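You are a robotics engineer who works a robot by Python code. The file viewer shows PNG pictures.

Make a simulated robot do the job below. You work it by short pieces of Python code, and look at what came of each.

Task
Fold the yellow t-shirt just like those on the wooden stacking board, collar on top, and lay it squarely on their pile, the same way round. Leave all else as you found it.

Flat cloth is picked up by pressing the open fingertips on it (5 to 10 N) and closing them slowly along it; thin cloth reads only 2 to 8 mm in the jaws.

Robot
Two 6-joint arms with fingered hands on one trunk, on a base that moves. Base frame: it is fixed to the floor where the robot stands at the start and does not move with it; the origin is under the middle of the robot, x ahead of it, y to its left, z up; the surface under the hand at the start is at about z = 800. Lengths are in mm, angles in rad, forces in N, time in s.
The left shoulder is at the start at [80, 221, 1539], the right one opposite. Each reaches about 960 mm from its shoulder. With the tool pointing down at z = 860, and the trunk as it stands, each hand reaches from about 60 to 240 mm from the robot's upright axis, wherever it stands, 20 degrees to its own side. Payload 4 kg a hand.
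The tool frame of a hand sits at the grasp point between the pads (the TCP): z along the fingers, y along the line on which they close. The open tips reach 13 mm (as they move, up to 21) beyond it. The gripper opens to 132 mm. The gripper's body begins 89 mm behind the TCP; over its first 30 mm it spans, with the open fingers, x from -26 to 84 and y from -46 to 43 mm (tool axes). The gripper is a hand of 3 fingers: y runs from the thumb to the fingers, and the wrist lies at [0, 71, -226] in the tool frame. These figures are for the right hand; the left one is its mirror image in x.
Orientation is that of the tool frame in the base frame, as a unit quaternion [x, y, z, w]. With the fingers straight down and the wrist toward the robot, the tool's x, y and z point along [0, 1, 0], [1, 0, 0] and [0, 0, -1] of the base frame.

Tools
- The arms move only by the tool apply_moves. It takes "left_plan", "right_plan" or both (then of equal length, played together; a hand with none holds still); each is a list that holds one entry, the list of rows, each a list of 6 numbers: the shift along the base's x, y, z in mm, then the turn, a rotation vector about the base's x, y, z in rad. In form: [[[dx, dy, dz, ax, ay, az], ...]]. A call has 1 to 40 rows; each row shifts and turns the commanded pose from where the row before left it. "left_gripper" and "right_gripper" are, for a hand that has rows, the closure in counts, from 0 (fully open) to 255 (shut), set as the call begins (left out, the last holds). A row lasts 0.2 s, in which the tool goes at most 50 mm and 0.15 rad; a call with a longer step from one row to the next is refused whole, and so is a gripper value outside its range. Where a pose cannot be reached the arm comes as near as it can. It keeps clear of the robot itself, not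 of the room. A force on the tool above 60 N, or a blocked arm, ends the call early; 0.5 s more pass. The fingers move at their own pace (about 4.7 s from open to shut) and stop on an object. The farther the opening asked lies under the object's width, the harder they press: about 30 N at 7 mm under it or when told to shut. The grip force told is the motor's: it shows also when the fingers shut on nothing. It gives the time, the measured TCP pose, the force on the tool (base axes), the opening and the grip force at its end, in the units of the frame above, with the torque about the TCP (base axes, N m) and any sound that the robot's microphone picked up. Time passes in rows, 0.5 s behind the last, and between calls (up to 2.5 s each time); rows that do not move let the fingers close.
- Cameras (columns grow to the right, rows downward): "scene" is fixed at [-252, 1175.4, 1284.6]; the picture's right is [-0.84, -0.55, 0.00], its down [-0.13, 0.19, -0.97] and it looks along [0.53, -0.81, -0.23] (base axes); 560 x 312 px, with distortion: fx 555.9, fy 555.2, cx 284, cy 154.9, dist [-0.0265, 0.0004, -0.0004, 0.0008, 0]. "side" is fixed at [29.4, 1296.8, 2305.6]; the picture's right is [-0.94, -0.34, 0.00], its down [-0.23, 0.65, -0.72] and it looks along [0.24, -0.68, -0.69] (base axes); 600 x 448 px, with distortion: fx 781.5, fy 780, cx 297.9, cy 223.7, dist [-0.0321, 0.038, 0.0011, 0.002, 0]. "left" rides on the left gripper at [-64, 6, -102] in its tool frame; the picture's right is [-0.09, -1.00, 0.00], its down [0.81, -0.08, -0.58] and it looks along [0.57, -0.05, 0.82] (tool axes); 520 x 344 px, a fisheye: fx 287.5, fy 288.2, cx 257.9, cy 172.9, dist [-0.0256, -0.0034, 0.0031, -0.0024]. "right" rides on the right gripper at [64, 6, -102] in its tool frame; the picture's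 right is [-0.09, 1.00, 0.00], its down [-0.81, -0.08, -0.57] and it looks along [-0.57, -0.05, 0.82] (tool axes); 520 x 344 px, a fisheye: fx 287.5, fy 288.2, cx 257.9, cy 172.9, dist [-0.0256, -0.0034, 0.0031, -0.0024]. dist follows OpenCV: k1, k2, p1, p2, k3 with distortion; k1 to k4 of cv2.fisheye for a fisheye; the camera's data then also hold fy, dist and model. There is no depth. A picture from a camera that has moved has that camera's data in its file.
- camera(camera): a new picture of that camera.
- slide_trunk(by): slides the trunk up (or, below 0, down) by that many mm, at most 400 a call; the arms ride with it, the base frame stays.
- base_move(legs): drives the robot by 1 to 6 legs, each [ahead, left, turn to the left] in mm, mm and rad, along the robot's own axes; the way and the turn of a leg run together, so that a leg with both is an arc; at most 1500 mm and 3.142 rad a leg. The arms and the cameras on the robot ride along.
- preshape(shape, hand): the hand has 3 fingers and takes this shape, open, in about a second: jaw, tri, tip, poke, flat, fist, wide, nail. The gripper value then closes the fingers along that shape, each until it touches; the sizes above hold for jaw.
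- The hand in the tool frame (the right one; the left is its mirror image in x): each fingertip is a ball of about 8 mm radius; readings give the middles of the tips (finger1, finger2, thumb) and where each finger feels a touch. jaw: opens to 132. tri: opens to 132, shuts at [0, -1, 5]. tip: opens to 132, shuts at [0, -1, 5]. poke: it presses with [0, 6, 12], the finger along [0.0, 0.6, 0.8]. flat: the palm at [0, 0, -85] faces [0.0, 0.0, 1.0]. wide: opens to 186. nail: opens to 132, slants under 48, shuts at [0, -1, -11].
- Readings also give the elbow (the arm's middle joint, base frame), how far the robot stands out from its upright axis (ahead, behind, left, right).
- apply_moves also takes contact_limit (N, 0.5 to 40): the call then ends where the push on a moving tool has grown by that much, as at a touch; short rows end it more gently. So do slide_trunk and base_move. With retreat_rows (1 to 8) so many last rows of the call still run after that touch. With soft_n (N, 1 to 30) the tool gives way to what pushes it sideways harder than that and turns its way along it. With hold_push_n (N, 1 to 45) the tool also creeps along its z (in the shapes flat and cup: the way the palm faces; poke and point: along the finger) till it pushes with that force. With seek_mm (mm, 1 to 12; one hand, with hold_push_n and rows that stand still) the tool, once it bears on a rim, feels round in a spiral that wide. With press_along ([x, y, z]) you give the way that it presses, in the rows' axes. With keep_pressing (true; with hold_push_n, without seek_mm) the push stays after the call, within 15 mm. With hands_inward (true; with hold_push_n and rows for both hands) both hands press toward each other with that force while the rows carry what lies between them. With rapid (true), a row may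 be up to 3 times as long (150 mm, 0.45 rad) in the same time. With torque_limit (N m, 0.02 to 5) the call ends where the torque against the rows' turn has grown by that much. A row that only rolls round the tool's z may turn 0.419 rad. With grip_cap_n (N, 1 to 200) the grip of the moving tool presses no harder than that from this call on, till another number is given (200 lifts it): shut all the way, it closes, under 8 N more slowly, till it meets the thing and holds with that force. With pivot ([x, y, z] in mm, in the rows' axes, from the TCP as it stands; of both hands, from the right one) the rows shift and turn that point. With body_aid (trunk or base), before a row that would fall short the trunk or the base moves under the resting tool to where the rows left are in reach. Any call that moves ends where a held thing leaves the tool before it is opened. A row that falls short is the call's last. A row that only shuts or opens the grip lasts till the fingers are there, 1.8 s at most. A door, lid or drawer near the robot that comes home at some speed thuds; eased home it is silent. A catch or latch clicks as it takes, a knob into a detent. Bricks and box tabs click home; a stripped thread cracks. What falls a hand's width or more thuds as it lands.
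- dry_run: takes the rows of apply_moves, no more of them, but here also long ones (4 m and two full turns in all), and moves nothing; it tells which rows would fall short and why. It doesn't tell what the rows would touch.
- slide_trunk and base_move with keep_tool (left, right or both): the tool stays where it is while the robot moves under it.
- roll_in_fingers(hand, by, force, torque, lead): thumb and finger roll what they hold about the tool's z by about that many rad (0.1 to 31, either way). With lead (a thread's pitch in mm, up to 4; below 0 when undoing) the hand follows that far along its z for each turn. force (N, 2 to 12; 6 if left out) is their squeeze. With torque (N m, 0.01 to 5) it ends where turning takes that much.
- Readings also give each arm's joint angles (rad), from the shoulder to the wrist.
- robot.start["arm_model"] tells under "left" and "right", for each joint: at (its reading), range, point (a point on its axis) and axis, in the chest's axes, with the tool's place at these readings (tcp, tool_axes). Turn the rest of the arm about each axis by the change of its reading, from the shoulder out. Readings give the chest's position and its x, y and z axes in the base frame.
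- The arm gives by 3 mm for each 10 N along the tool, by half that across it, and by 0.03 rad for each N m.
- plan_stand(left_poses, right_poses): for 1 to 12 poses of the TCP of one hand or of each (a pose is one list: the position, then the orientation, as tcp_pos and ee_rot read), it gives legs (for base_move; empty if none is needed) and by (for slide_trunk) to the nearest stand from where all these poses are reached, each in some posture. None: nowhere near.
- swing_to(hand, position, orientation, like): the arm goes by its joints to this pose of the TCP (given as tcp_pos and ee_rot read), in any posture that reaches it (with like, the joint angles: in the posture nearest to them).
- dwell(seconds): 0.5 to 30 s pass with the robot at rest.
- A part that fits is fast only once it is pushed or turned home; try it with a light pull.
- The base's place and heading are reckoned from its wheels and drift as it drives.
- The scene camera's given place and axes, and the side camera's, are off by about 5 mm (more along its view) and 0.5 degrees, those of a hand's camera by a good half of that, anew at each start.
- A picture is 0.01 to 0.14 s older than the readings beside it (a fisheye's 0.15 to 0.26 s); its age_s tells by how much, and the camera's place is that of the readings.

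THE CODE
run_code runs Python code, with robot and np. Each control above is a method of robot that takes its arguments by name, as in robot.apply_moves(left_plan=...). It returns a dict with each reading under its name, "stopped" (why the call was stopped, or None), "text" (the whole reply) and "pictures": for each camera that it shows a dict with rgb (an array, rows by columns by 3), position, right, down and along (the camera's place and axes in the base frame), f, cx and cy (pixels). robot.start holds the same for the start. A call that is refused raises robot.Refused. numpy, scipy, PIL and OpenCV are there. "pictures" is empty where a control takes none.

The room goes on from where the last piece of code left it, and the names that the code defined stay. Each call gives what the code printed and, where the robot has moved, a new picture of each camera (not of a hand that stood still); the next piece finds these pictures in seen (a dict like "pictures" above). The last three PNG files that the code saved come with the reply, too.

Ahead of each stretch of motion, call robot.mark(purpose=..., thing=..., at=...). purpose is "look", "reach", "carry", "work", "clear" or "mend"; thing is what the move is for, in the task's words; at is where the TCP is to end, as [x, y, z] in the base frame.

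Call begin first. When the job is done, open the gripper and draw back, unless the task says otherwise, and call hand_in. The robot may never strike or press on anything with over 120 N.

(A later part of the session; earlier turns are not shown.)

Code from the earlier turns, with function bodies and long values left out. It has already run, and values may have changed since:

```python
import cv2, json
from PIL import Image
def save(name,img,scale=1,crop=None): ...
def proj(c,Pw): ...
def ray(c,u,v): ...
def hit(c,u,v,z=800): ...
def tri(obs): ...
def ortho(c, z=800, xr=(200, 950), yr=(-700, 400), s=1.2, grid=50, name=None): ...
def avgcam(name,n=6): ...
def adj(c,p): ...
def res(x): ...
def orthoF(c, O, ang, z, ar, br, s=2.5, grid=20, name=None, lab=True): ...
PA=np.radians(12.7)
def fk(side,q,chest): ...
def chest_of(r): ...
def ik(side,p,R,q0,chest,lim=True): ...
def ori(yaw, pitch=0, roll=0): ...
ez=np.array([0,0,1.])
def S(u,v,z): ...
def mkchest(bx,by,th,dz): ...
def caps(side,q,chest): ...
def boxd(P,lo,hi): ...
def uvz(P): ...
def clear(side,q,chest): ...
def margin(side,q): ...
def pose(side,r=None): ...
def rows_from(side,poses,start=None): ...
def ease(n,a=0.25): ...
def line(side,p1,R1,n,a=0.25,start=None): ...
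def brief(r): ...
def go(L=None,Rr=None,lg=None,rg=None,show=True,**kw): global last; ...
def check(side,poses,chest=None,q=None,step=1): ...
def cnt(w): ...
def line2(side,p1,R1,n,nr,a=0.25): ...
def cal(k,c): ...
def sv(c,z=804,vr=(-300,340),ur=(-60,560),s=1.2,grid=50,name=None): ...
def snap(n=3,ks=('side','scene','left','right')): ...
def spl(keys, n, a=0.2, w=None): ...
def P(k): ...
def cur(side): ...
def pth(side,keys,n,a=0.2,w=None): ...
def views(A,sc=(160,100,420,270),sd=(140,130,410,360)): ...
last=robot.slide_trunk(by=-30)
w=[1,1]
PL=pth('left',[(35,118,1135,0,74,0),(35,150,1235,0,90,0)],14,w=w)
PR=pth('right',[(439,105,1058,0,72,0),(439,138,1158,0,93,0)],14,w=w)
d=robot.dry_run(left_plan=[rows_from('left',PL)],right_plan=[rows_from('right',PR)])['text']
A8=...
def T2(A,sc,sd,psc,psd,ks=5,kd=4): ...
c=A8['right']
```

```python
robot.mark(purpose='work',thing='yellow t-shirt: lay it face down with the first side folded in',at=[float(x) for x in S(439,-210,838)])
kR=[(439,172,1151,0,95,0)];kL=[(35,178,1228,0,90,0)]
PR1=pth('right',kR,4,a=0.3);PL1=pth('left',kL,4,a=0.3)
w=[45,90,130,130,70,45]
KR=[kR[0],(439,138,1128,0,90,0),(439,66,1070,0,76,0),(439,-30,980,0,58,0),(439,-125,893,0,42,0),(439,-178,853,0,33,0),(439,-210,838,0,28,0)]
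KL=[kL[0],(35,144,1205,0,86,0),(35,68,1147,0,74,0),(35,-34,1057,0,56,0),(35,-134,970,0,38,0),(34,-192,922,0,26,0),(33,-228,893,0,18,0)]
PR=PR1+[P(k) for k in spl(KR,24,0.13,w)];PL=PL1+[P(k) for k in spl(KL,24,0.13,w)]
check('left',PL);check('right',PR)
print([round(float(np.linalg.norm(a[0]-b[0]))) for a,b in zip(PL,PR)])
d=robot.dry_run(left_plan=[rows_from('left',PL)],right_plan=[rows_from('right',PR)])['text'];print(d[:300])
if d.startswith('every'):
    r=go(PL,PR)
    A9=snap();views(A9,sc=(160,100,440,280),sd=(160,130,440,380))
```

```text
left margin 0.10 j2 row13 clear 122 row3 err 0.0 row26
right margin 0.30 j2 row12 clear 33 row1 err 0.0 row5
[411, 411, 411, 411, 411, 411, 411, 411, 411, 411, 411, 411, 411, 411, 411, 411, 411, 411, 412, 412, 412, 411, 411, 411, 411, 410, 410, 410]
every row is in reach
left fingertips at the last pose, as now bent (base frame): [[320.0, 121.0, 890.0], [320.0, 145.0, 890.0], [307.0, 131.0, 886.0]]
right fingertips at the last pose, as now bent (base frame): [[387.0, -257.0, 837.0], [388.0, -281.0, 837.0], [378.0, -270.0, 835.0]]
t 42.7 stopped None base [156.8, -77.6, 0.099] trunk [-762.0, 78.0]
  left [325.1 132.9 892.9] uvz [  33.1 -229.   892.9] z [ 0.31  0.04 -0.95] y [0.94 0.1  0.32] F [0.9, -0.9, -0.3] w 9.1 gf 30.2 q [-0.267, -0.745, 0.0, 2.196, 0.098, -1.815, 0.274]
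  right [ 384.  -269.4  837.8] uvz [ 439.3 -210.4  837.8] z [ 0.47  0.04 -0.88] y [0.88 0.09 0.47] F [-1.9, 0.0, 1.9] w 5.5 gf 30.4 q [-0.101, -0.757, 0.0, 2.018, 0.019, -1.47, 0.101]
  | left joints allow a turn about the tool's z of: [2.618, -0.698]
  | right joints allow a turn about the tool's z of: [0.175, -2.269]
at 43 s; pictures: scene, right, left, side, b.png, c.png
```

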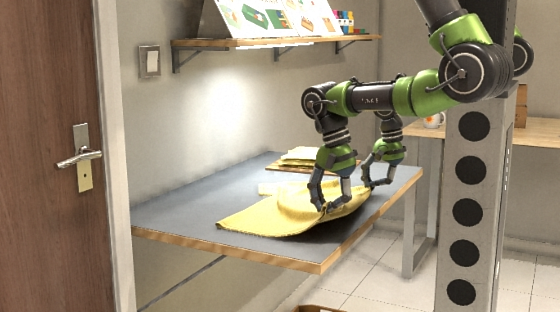

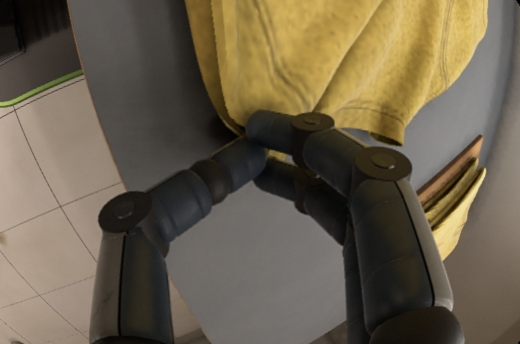

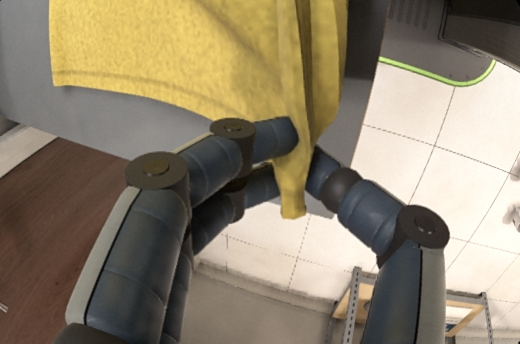

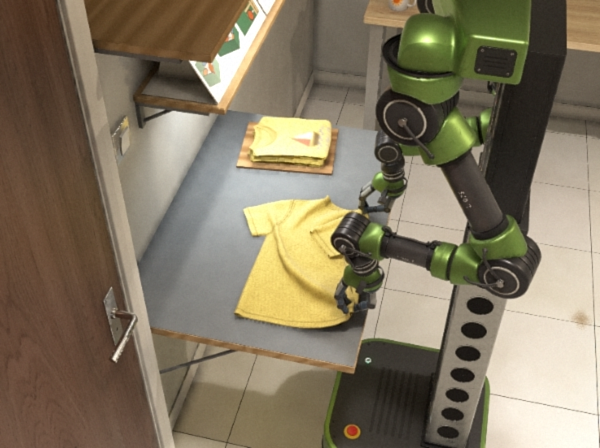

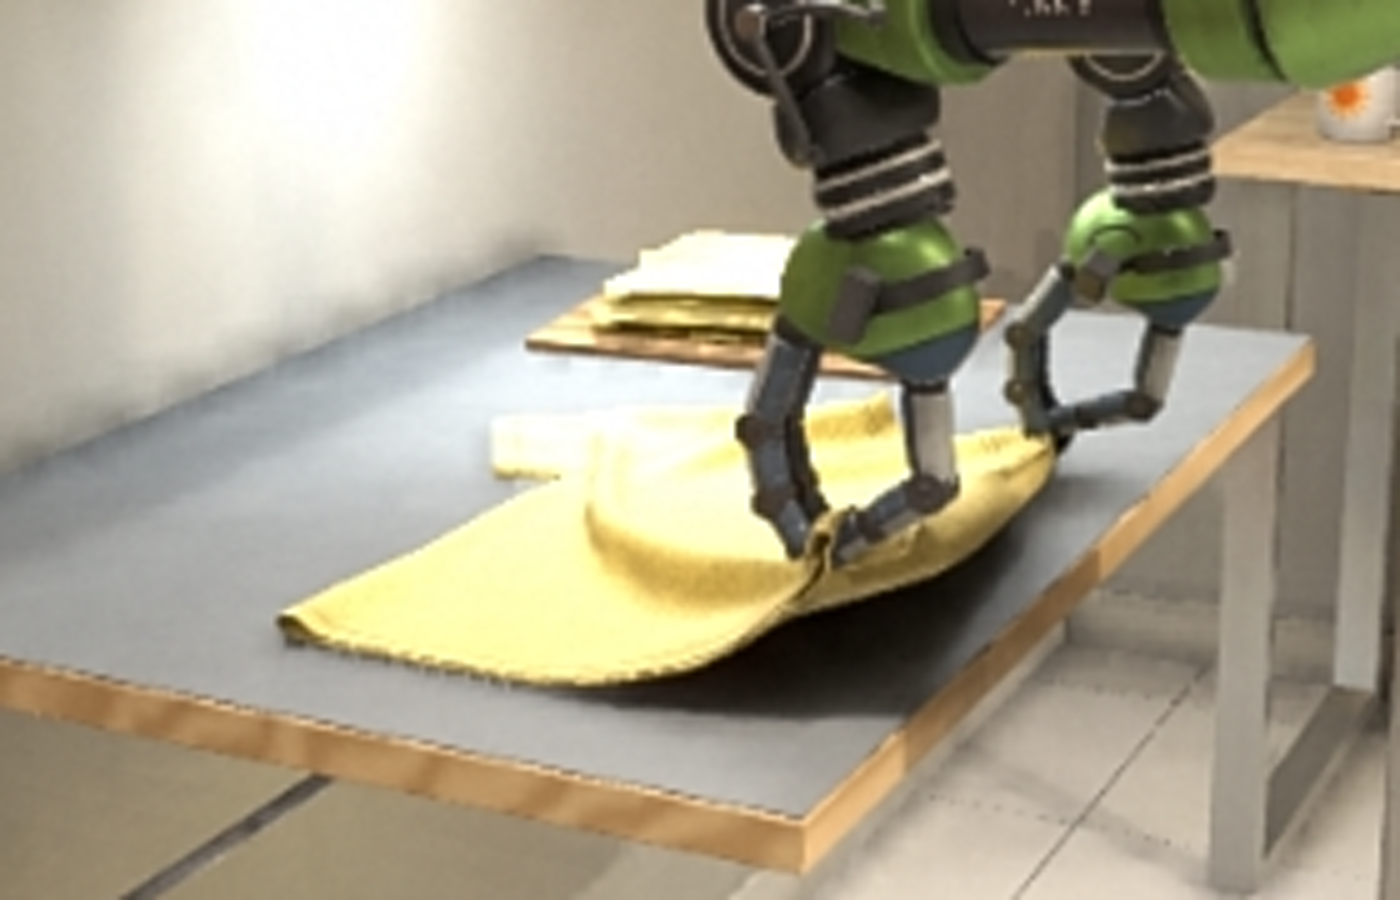

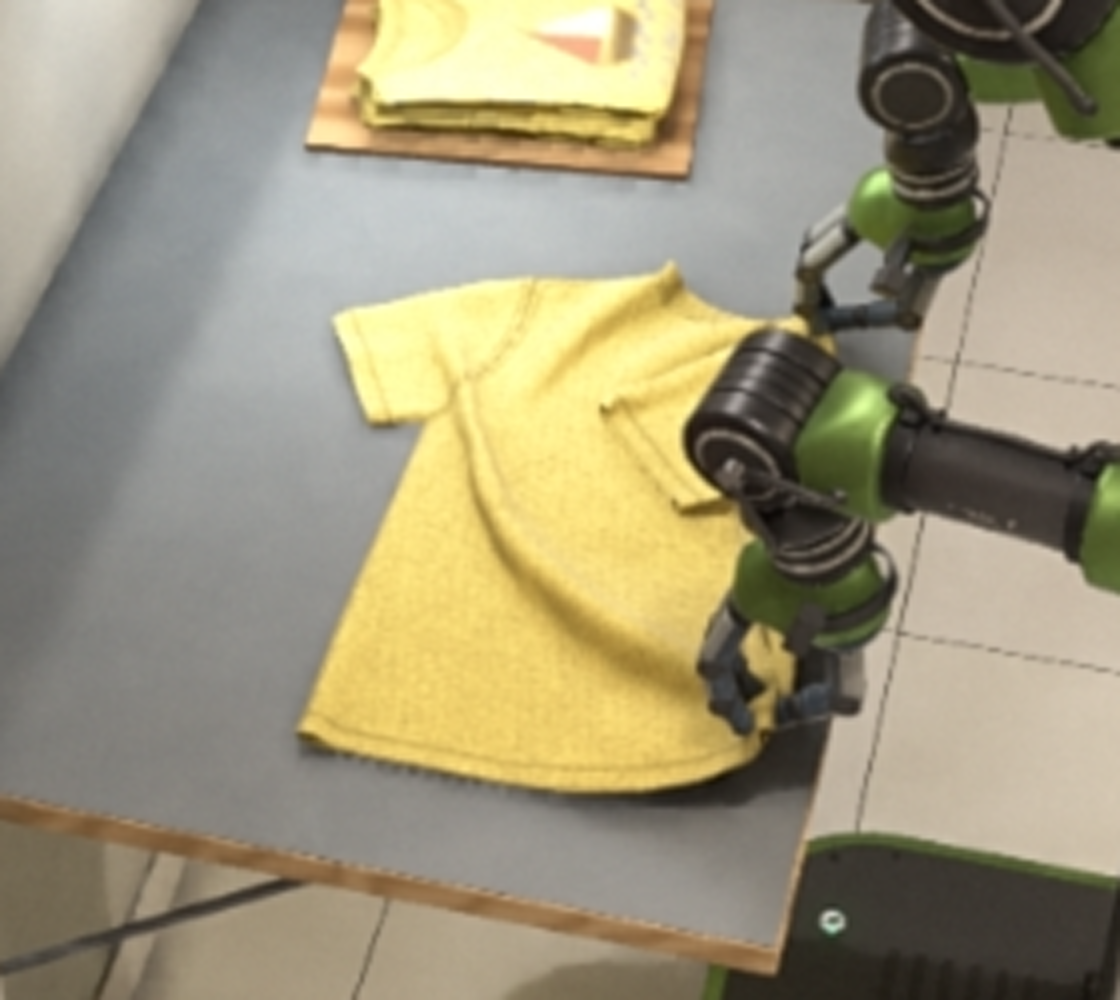

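```python
sv(A9['side'],z=805,vr=(-300,220),s=1.9,name='a.png')
a=sv(A9['left'],z=804,vr=(-300,140),ur=(-60,200),s=2,grid=50);b=sv(A9['right'],z=808,vr=(-300,140),ur=(250,560),s=2,grid=50)
Image.fromarray(np.hstack([a,b])).save('b.png')
a=orthoF(A9['side'],(690,-500),PA,841,(-170,170),(-150,150),s=2.6,name='c.png')
```

```text
at 43 s; pictures: a.png, b.png, c.png
```

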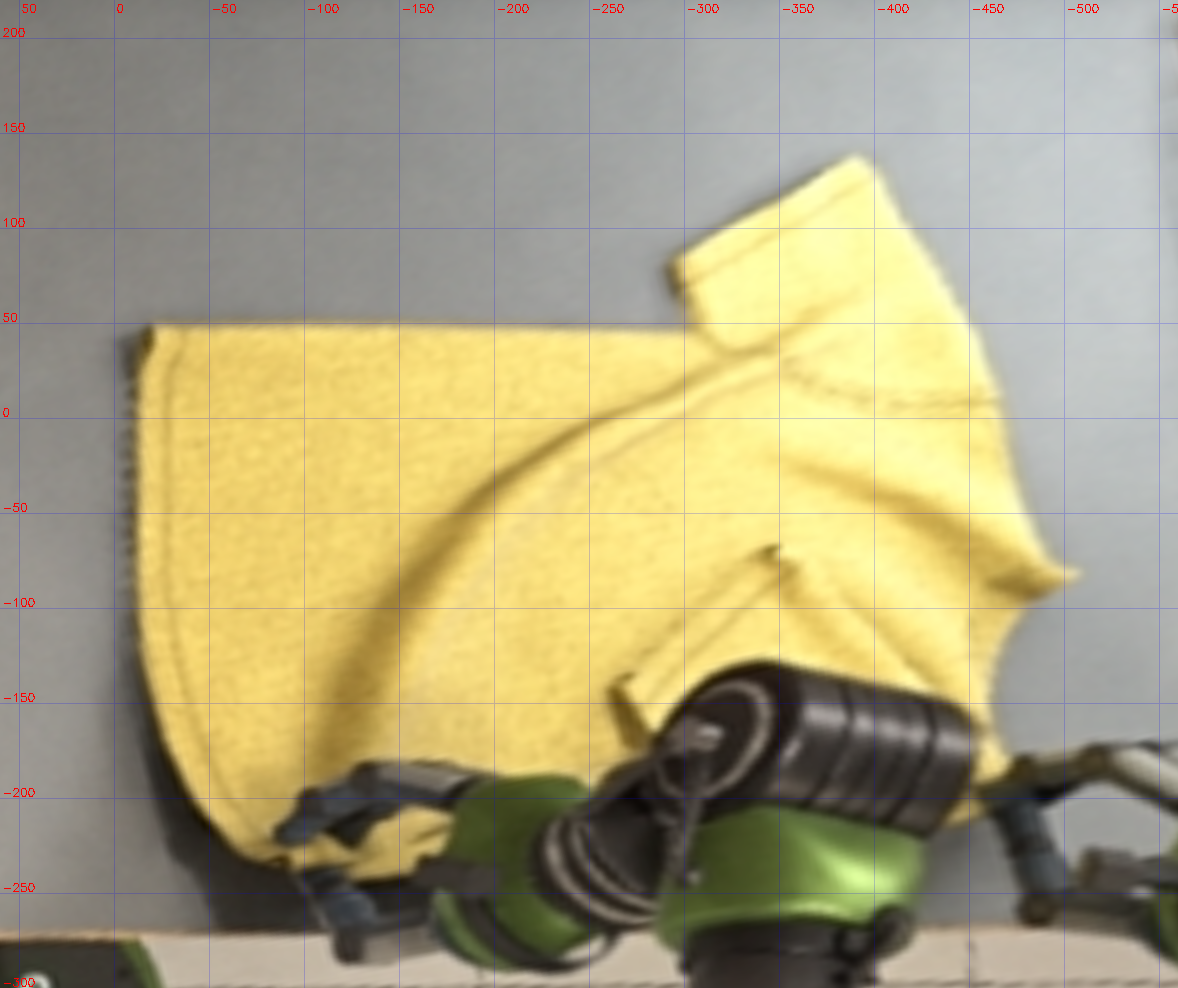

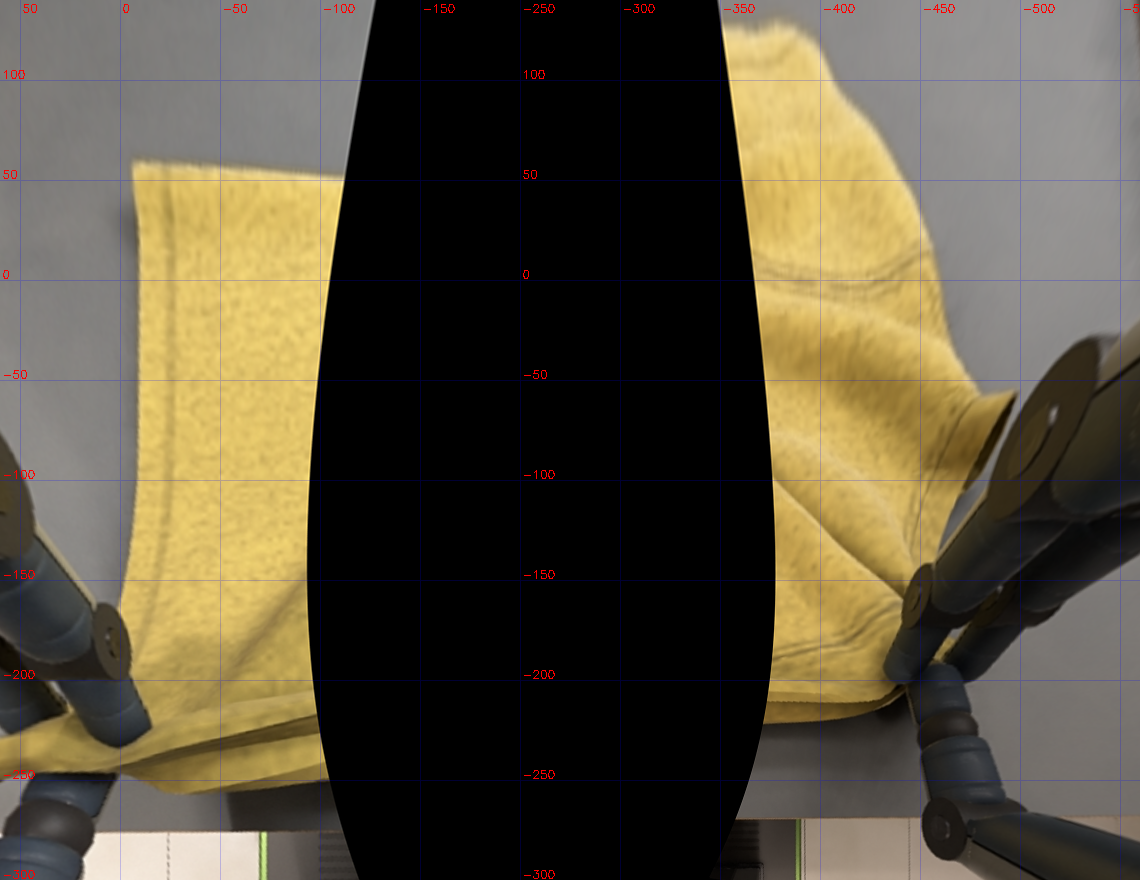

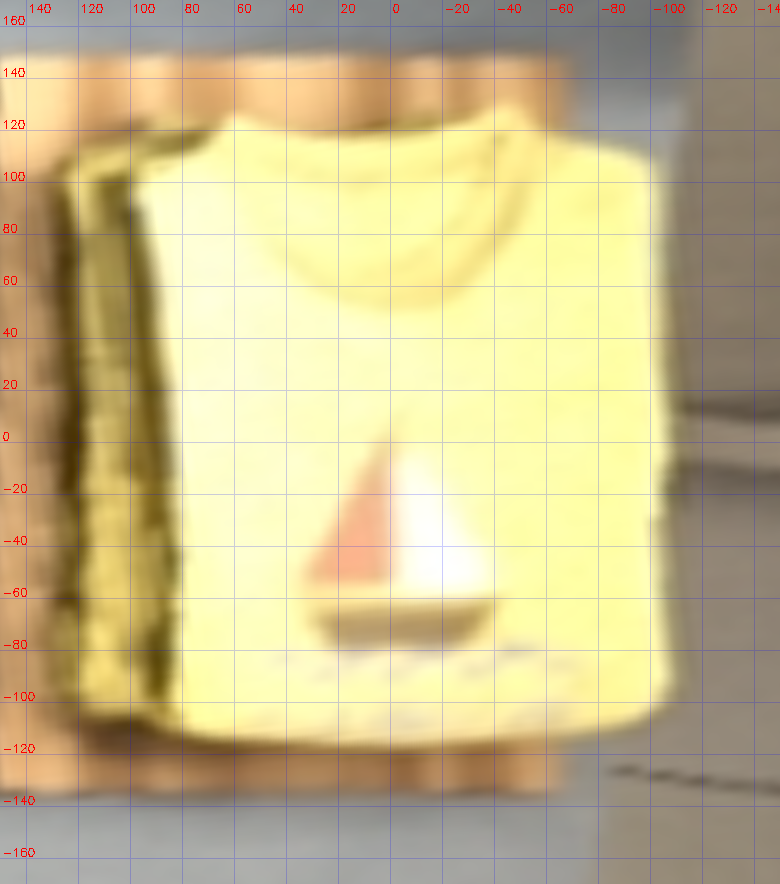

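```python
cp,cR=chest_of(last)
for dz in(0,30,75):
    ch=(cp+ez*dz,cR)
    for k in[(33,-232,878,0,10,0),(33,-205,862,0,4,0),(33,-180,842,0,0,0),(33,-166,826,0,0,0),(33,-166,826,0,-10,0),(33,-166,826,0,-20,0)]:
        q,e=ik('left',*P(k),last['left_joint angles'],ch,lim=False);print(dz,k,q.round(2),round(e,1))
```

```text
0 (33, -232, 878, 0, 10, 0) [-0.2  -0.64  0.    2.1   0.11 -1.98  0.22] 0.0
0 (33, -205, 862, 0, 4, 0) [-0.15 -0.49  0.    1.97  0.1  -2.1   0.17] 0.0
0 (33, -180, 842, 0, 0, 0) [-0.12 -0.37  0.    1.82  0.09 -2.14  0.14] 0.0
0 (33, -166, 826, 0, 0, 0) [-0.11 -0.33  0.    1.74  0.09 -2.11  0.13] 0.0
0 (33, -166, 826, 0, -10, 0) [-0.1  -0.22  0.    1.6   0.1  -2.26  0.13] 0.0
0 (33, -166, 826, 0, -20, 0) [-0.09 -0.11  0.    1.43  0.11 -2.37  0.12] 0.0
30 (33, -232, 878, 0, 10, 0) [-0.2  -0.62  0.    2.    0.1  -1.9   0.21] 0.0
30 (33, -205, 862, 0, 4, 0) [-0.15 -0.47  0.    1.87  0.1  -2.02  0.16] 0.0
30 (33, -180, 842, 0, 0, 0) [-0.12 -0.35  0.    1.71  0.09 -2.06  0.13] 0.0
30 (33, -166, 826, 0, 0, 0) [-0.11 -0.3   0.    1.63  0.08 -2.02  0.12] 0.0
30 (33, -166, 826, 0, -10, 0) [-0.1  -0.19  0.    1.49  0.09 -2.17  0.12] 0.0
30 (33, -166, 826, 0, -20, 0) [-0.09 -0.07  0.    1.3   0.1  -2.28  0.11] 0.0
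75 (33, -232, 878, 0, 10, 0) [-0.2  -0.58  0.    1.85  0.1  -1.79  0.19] 0.0
75 (33, -205, 862, 0, 4, 0) [-0.15 -0.43  0.    1.7   0.09 -1.9   0.15] 0.0
75 (33, -180, 842, 0, 0, 0) [-0.12 -0.31  0.    1.54  0.08 -1.93  0.12] 0.0
75 (33, -166, 826, 0, 0, 0) [-0.11 -0.25  0.    1.44  0.08 -1.89  0.11] 0.0
75 (33, -166, 826, 0, -10, 0) [-0.1  -0.13  0.    1.29  0.08 -2.03  0.1 ] 0.0
75 (33, -166, 826, 0, -20, 0) [-0.09 -0.    0.    1.07  0.09 -2.12  0.09] 0.0
at 43 s; pictures: none, as the robot has not moved
```

```python
robot.mark(purpose='work',thing='yellow t-shirt: fold the hem end of the first side over',at=[float(x) for x in S(33,-165,828)])
last=robot.slide_trunk(by=70,keep_tool='both');brief(last)
w=[1,1.2,1.1,0.8]
PL=pth('left',[(33,-232,877,0,9,0),(33,-207,864,0,1,0),(34,-181,845,0,-4,0),(35,-164,828,0,-6,0)],12,w=w)
PR=pth('right',[(441,-214,833,0,28,0),(443,-217,829,0,28,0),(444,-218,827,0,28,0),(444,-218,827,0,28,0)],12,w=w)
check('left',PL);check('right',PR)
print([round(float(np.linalg.norm(a[0]-b[0]))) for a,b in zip(PL,PR)])
d=robot.dry_run(left_plan=[rows_from('left',PL)],right_plan=[rows_from('right',PR)])['text'];print(d[:300])
if d.startswith('every'):
    r=go(PL,PR)
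    A10=snap();views(A10,sc=(160,100,440,280),sd=(160,130,440,380))
    sv(A10['side'],z=805,vr=(-300,220),s=1.9,name='a.png')
```

```text
t 44.5 stopped None base [156.8, -77.6, 0.099] trunk [-832.0, 8.0]
  left [325.6 133.4 892.2] uvz [  32.7 -228.5  892.2] z [ 0.31  0.04 -0.95] y [0.94 0.09 0.31] F [0.2, -1.0, -0.6] w 9.1 gf 30.0 q [-0.262, -0.682, 0.0, 1.957, 0.094, -1.641, 0.253]
  right [ 384.8 -269.4  837.4] uvz [ 439.4 -209.6  837.4] z [ 0.47  0.04 -0.88] y [0.88 0.09 0.47] F [-1.7, -0.1, 1.4] w 5.5 gf 30.0 q [-0.099, -0.665, 0.0, 1.756, 0.019, -1.3, 0.096]
left margin 0.00 j4 row7 clear 269 row11 err 1.4 row8
right margin 0.49 j1 row5 clear 338 row0 err 0.0 row2
[411, 411, 411, 411, 411, 411, 412, 412, 412, 412, 412, 413]
every row is in reach
left fingertips at the last pose, as now bent (base frame): [[384.0, 125.0, 828.0], [384.0, 149.0, 827.0], [371.0, 135.0, 830.0]]
right fingertips at the last pose, as now bent (base frame): [[380.0, -263.0, 826.0], [382.0, -287.0, 826.0], [371.0, -276.0, 825.0]]
t 47.7 stopped None base [156.8, -77.6, 0.099] trunk [-832.0, 8.0]
  left [390.9 137.3 828.4] uvz [  35.3 -163.1  828.4] z [-0.11 -0.02 -0.99] y [ 0.99  0.1  -0.11] F [-0.4, 0.3, 0.1] w 9.1 gf 29.9 q [-0.108, -0.194, 0.0, 1.395, 0.091, -2.002, 0.112]
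  right [ 377.2 -274.5  827.4] uvz [ 443.7 -217.6  827.4] z [ 0.46  0.05 -0.88] y [0.88 0.09 0.47] F [-1.2, -0.1, 2.0] w 5.5 gf 29.8 q [-0.03, -0.668, 0.0, 1.723, 0.012, -1.267, 0.026]
  | left joints allow a turn about the tool's z of: [3.142, -2.793]
  | right joints allow a turn about the tool's z of: [0.175, -2.094]
at 48 s; pictures: scene, right, left, side, b.png, c.png, a.png
```

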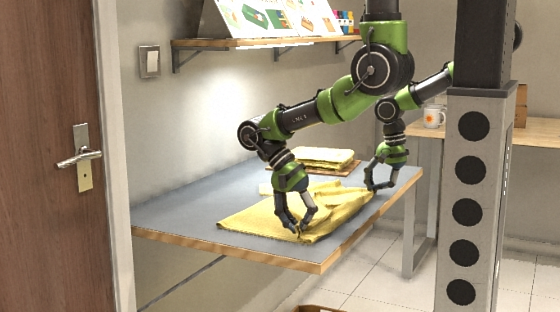

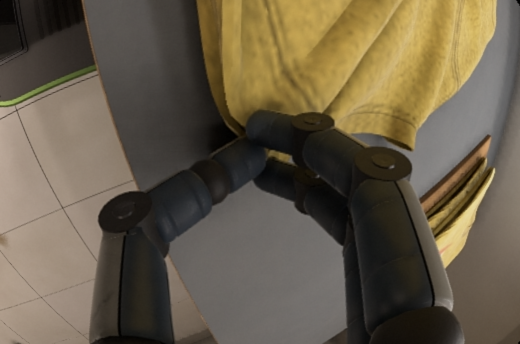

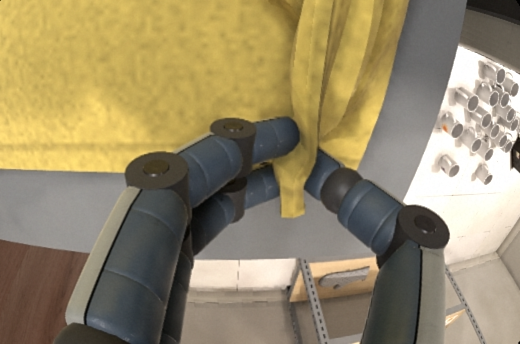

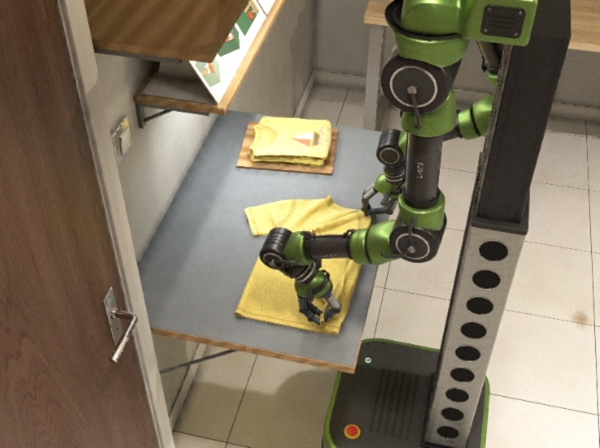

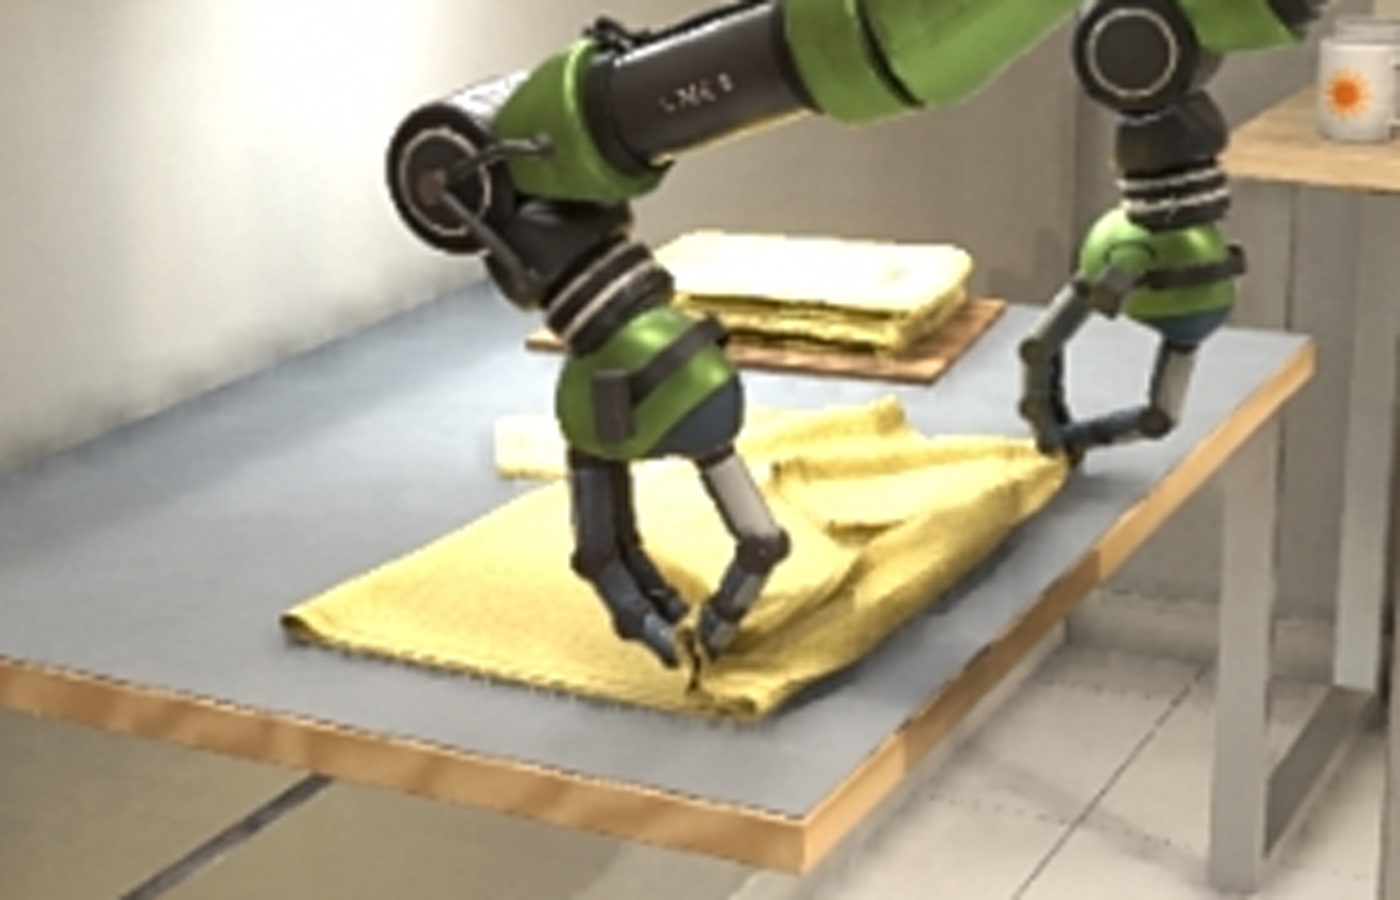

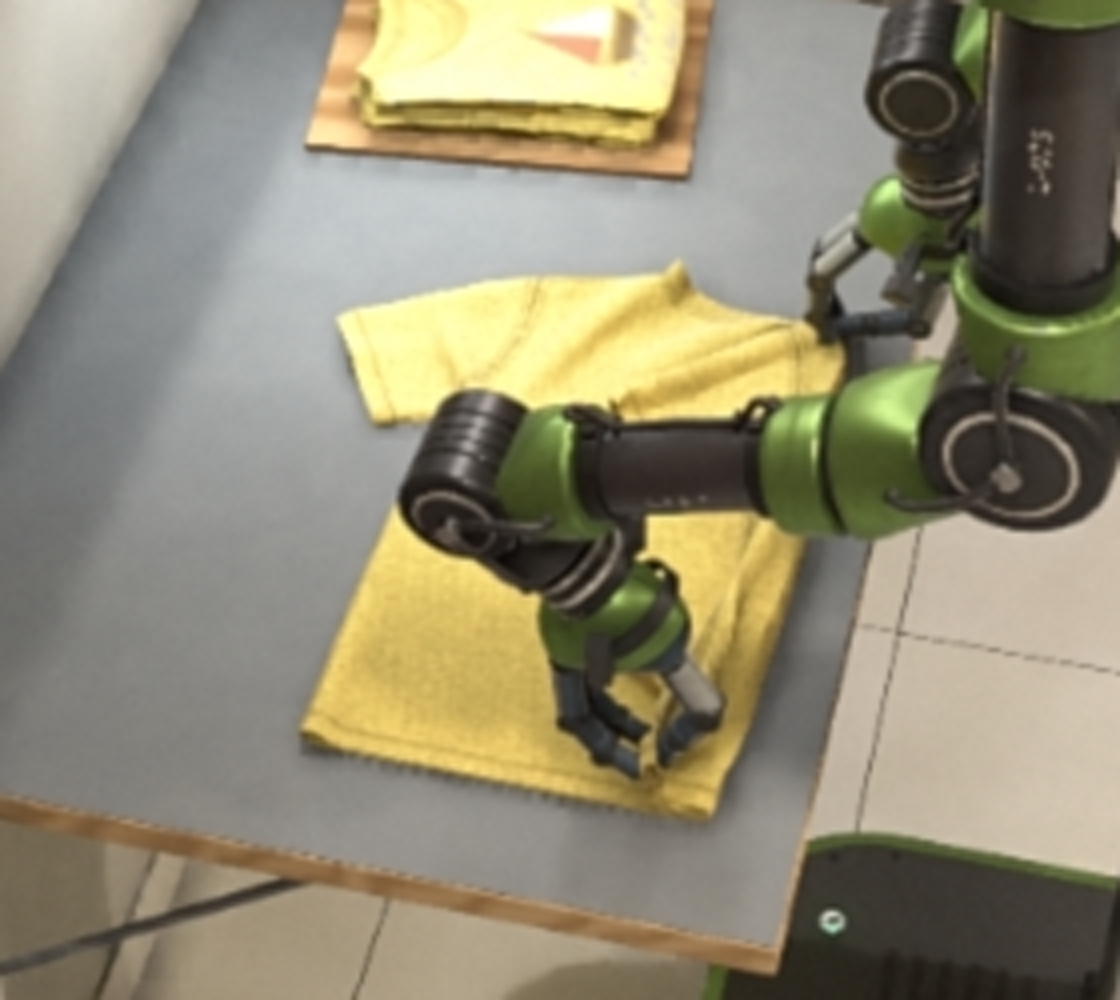

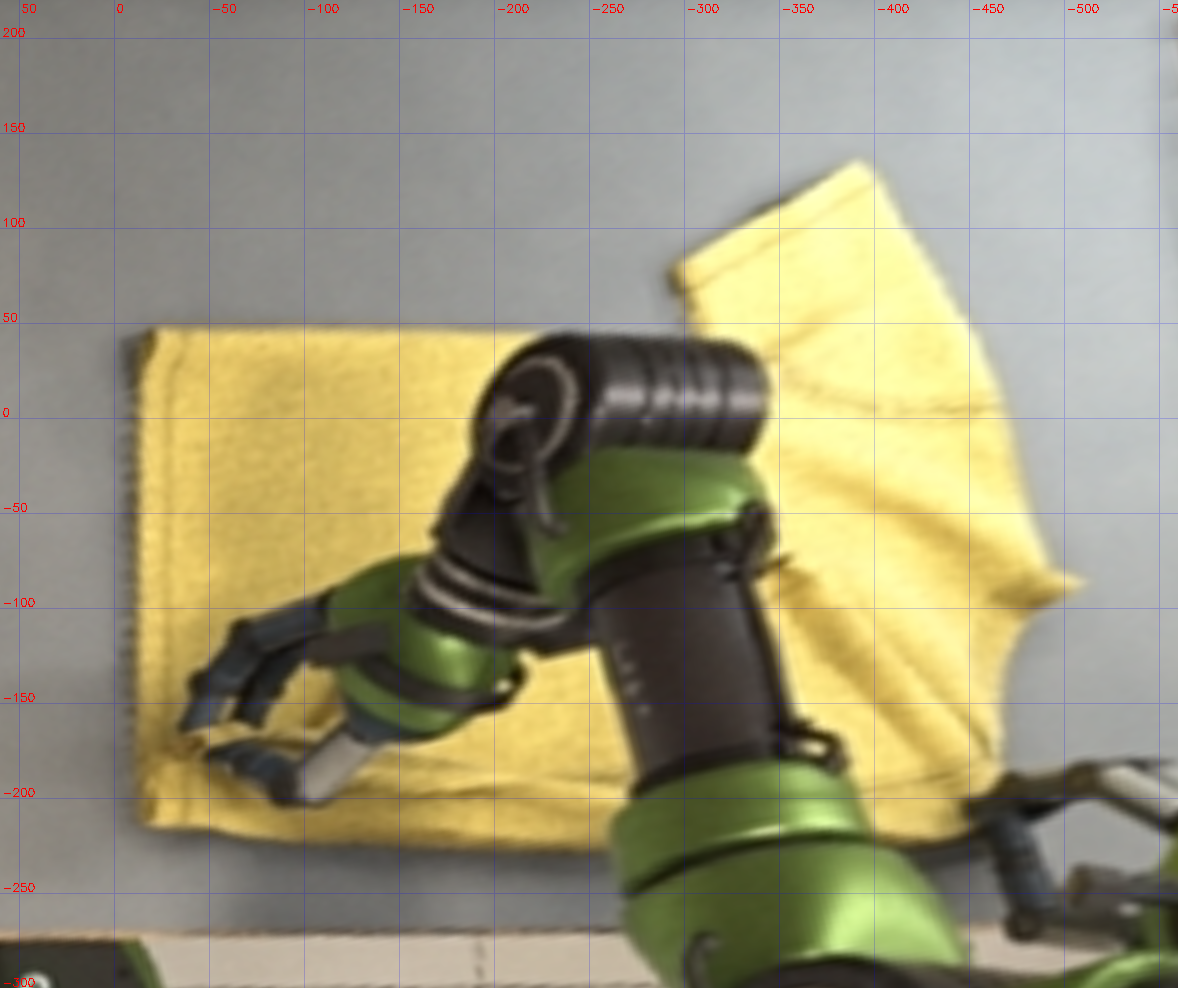

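```python
robot.mark(purpose='clear',thing='yellow t-shirt: let go of the first side',at=[float(x) for x in S(440,-200,885)])
w=[1.6,1]
PL=pth('left',[(35,-163,836,0,-3,0),(36,-150,885,0,10,0)],11,w=w,a=0.15)
PR=pth('right',[(444,-221,836,0,28,0),(442,-215,885,0,24,0)],11,w=w,a=0.15)
check('left',PL);check('right',PR)
r=go(PL,PR,cnt(50),cnt(50))
A11=snap();views(A11,sc=(160,100,440,280),sd=(160,130,440,380))
sv(A11['side'],z=805,vr=(-300,220),s=1.9,name='a.png')
```

```text
left margin 0.01 j4 row0 clear 265 row8 err 0.0 row6
right margin 0.45 j1 row10 clear 310 row10 err 0.0 row10
t 51.2 stopped None base [156.8, -77.6, 0.099] trunk [-832.0, 8.0]
  left [403.8 137.8 885.4] uvz [  36.1 -150.2  885.4] z [ 0.17  0.02 -0.98] y [0.98 0.09 0.17] F [0.3, -0.4, 0.1] w 50.6 gf 0.1 q [-0.141, -0.396, 0.0, 1.785, 0.072, -1.908, 0.143]
  right [ 378.8 -273.1  885.4] uvz [ 442.4 -215.9  885.4] z [ 0.41  0.04 -0.91] y [0.91 0.09 0.41] F [-2.2, -0.9, 1.0] w 50.9 gf 0.1 q [-0.047, -0.71, 0.0, 1.939, 0.014, -1.506, 0.045]
  | left joints allow a turn about the tool's z of: [3.142, -1.745]
  | right joints allow a turn about the tool's z of: [0.349, -2.269]
at 51 s; pictures: scene, right, left, side, b.png, c.png, a.png
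```

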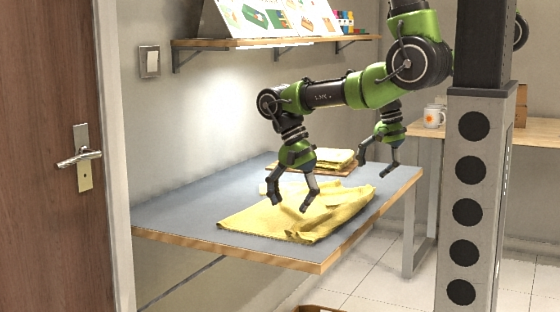

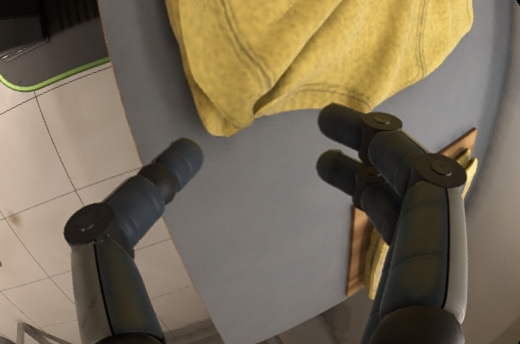

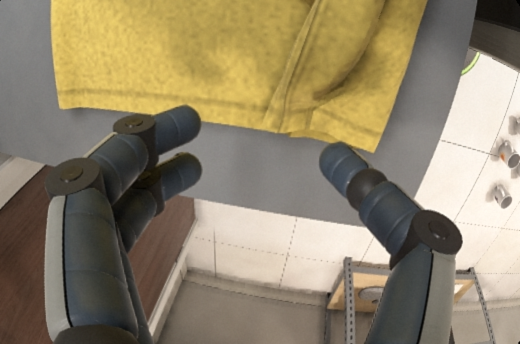

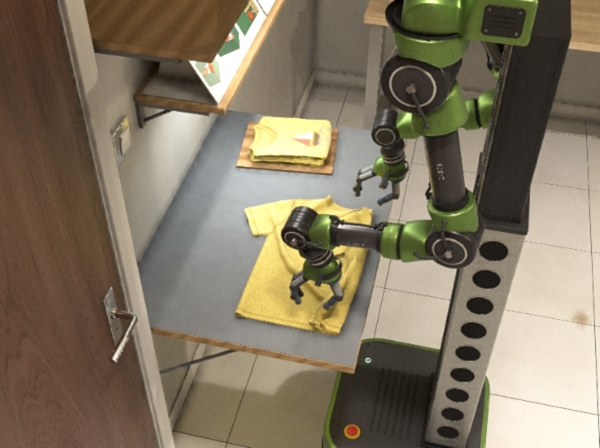

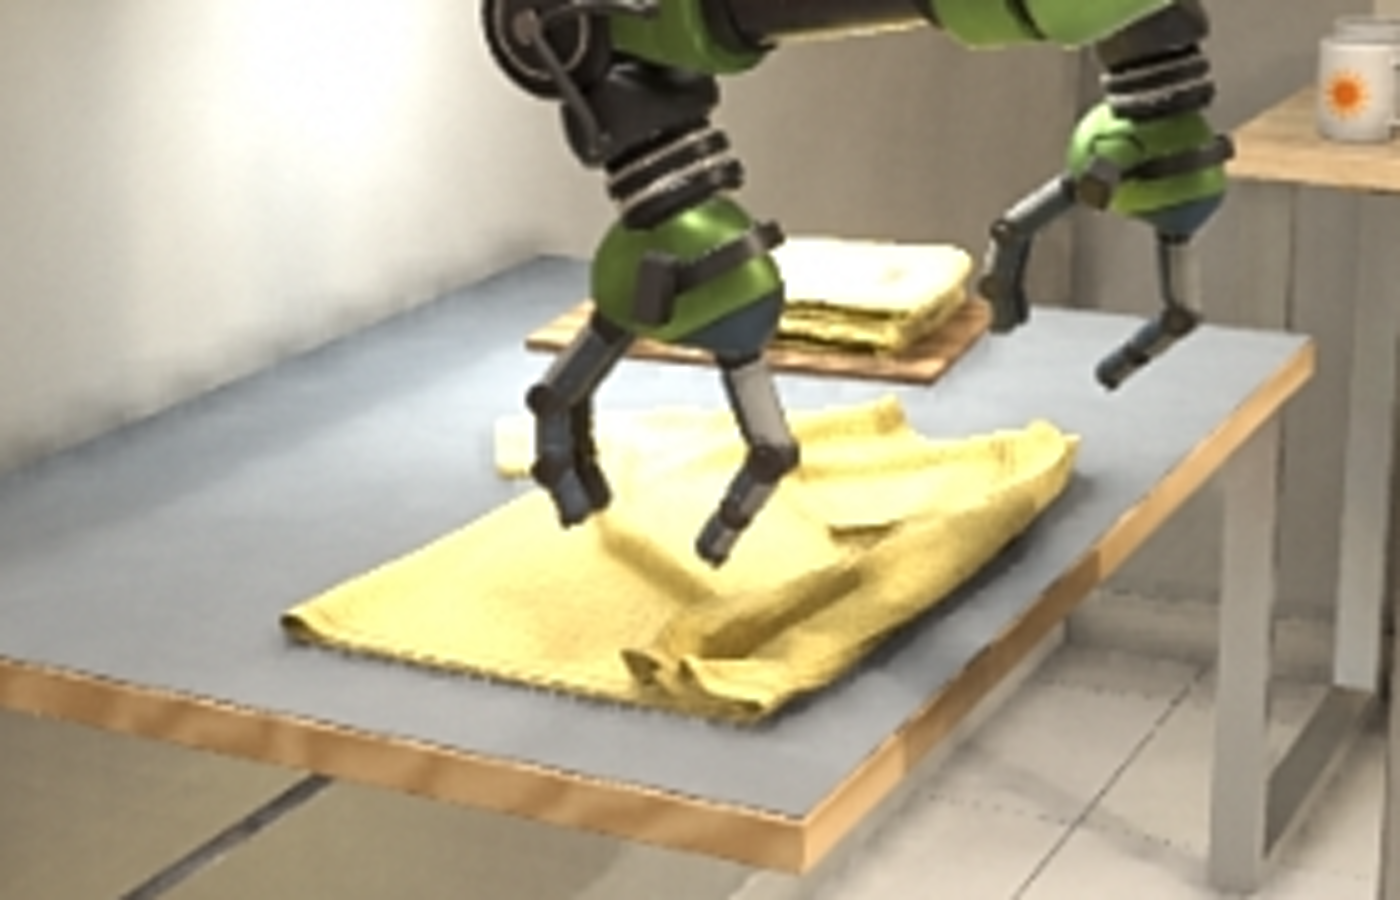

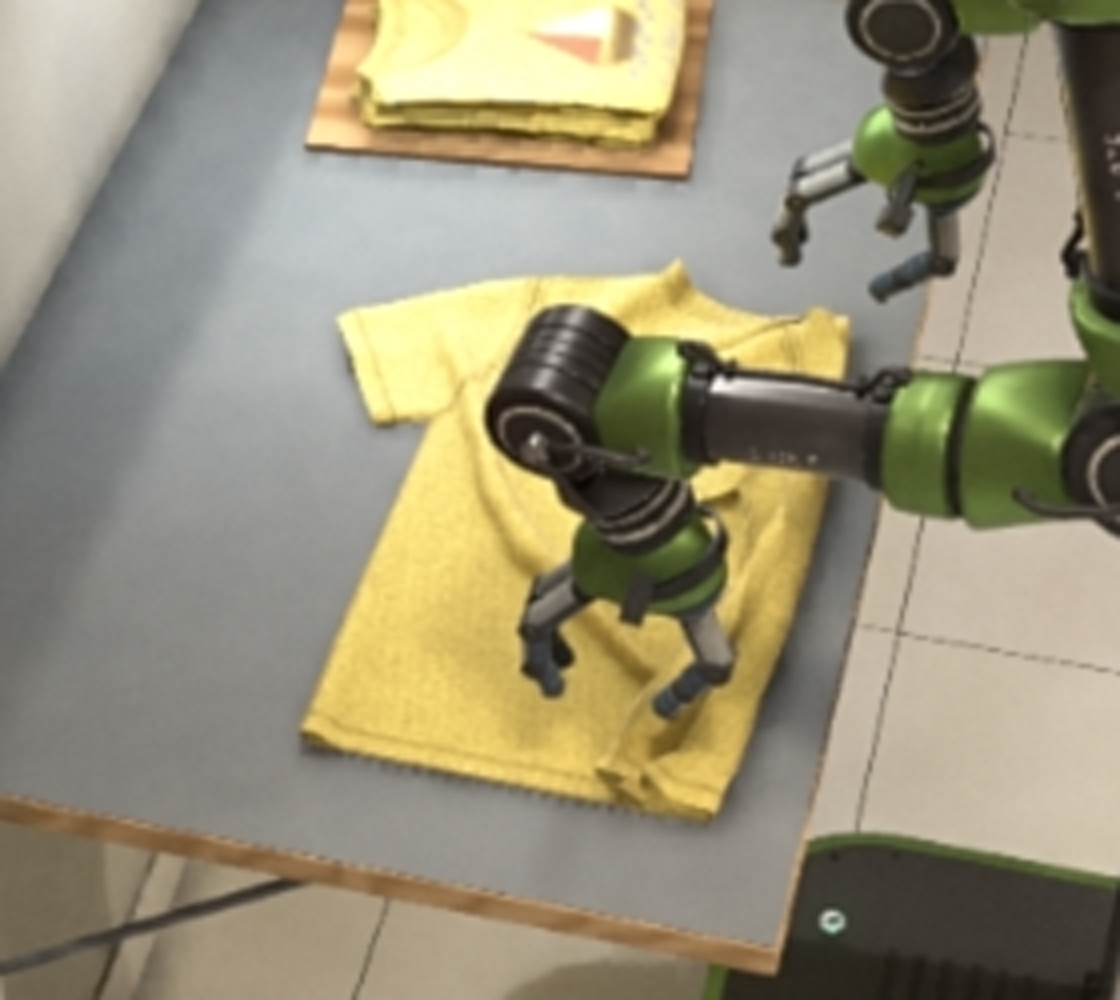

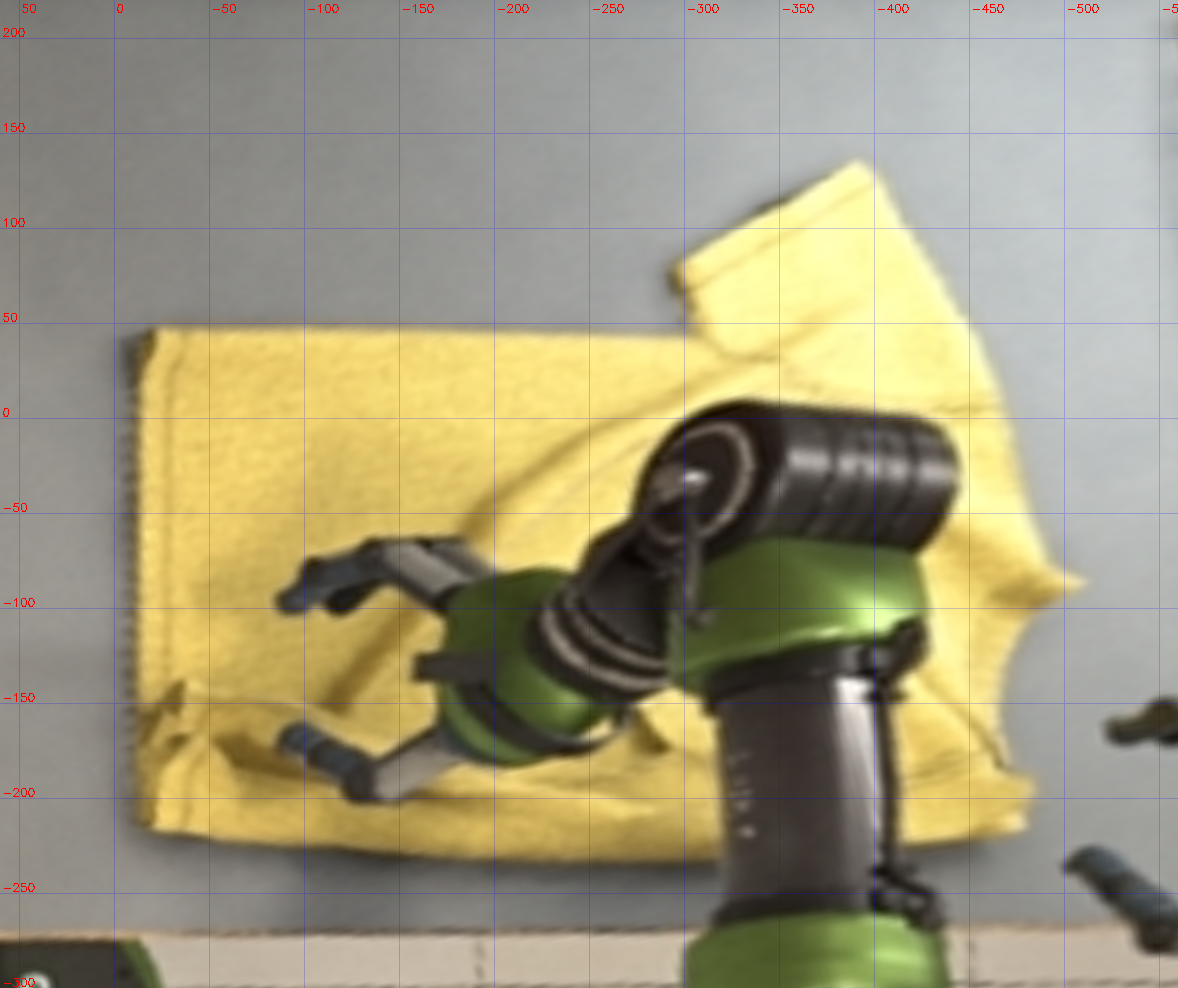

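```python
a=cv2.resize(A11['left']['rgb'][0:200,200:460],None,fx=3,fy=3,interpolation=cv2.INTER_CUBIC)
b=cv2.resize(A11['right']['rgb'][0:200,150:490],None,fx=3,fy=3,interpolation=cv2.INTER_CUBIC)
Image.fromarray(np.hstack([a,b])).save('a.png')
save('b.png',A11['scene']['rgb'],12,(260,175,385,250))
a=sv(A11['left'],z=812,vr=(-280,80),ur=(-30,200),s=2.3,grid=50);b=sv(A11['right'],z=812,vr=(-280,80),ur=(250,560),s=2.3,grid=50)
Image.fromarray(np.hstack([a,b])).save('c.png')
for nm,a,b in[('panel corner',(622,652),(597,770)),('pleat',(684,657),(647,782)),('fold corner',(762,710),(712,813)),('neck far',(893,395),(680,260)),('sh1',(1040,421),(815,310)),('sh2',(1080,436),(850,320))]:
    print(nm,*T2(A11,(160,100),(160,130),a,b))
```

```text
panel corner [  19. -142.  825.] [array([ 0.2, -0.1]), array([-0.2,  0.1])]
pleat [  15. -175.  829.] [array([-0.2,  0.1]), array([ 0.2, -0.1])]
fold corner [  15. -215.  810.] [array([ 0.1, -0. ]), array([-0.1,  0.1])]
neck far [483. -92. 829.] [array([ 0.2, -0.1]), array([-0.3,  0.1])]
sh1 [ 450. -197.  833.] [array([-0.2,  0.1]), array([ 0.2, -0. ])]
sh2 [ 453. -221.  826.] [array([-0.,  0.]), array([0., 0.])]
at 51 s; pictures: a.png, b.png, c.png
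```

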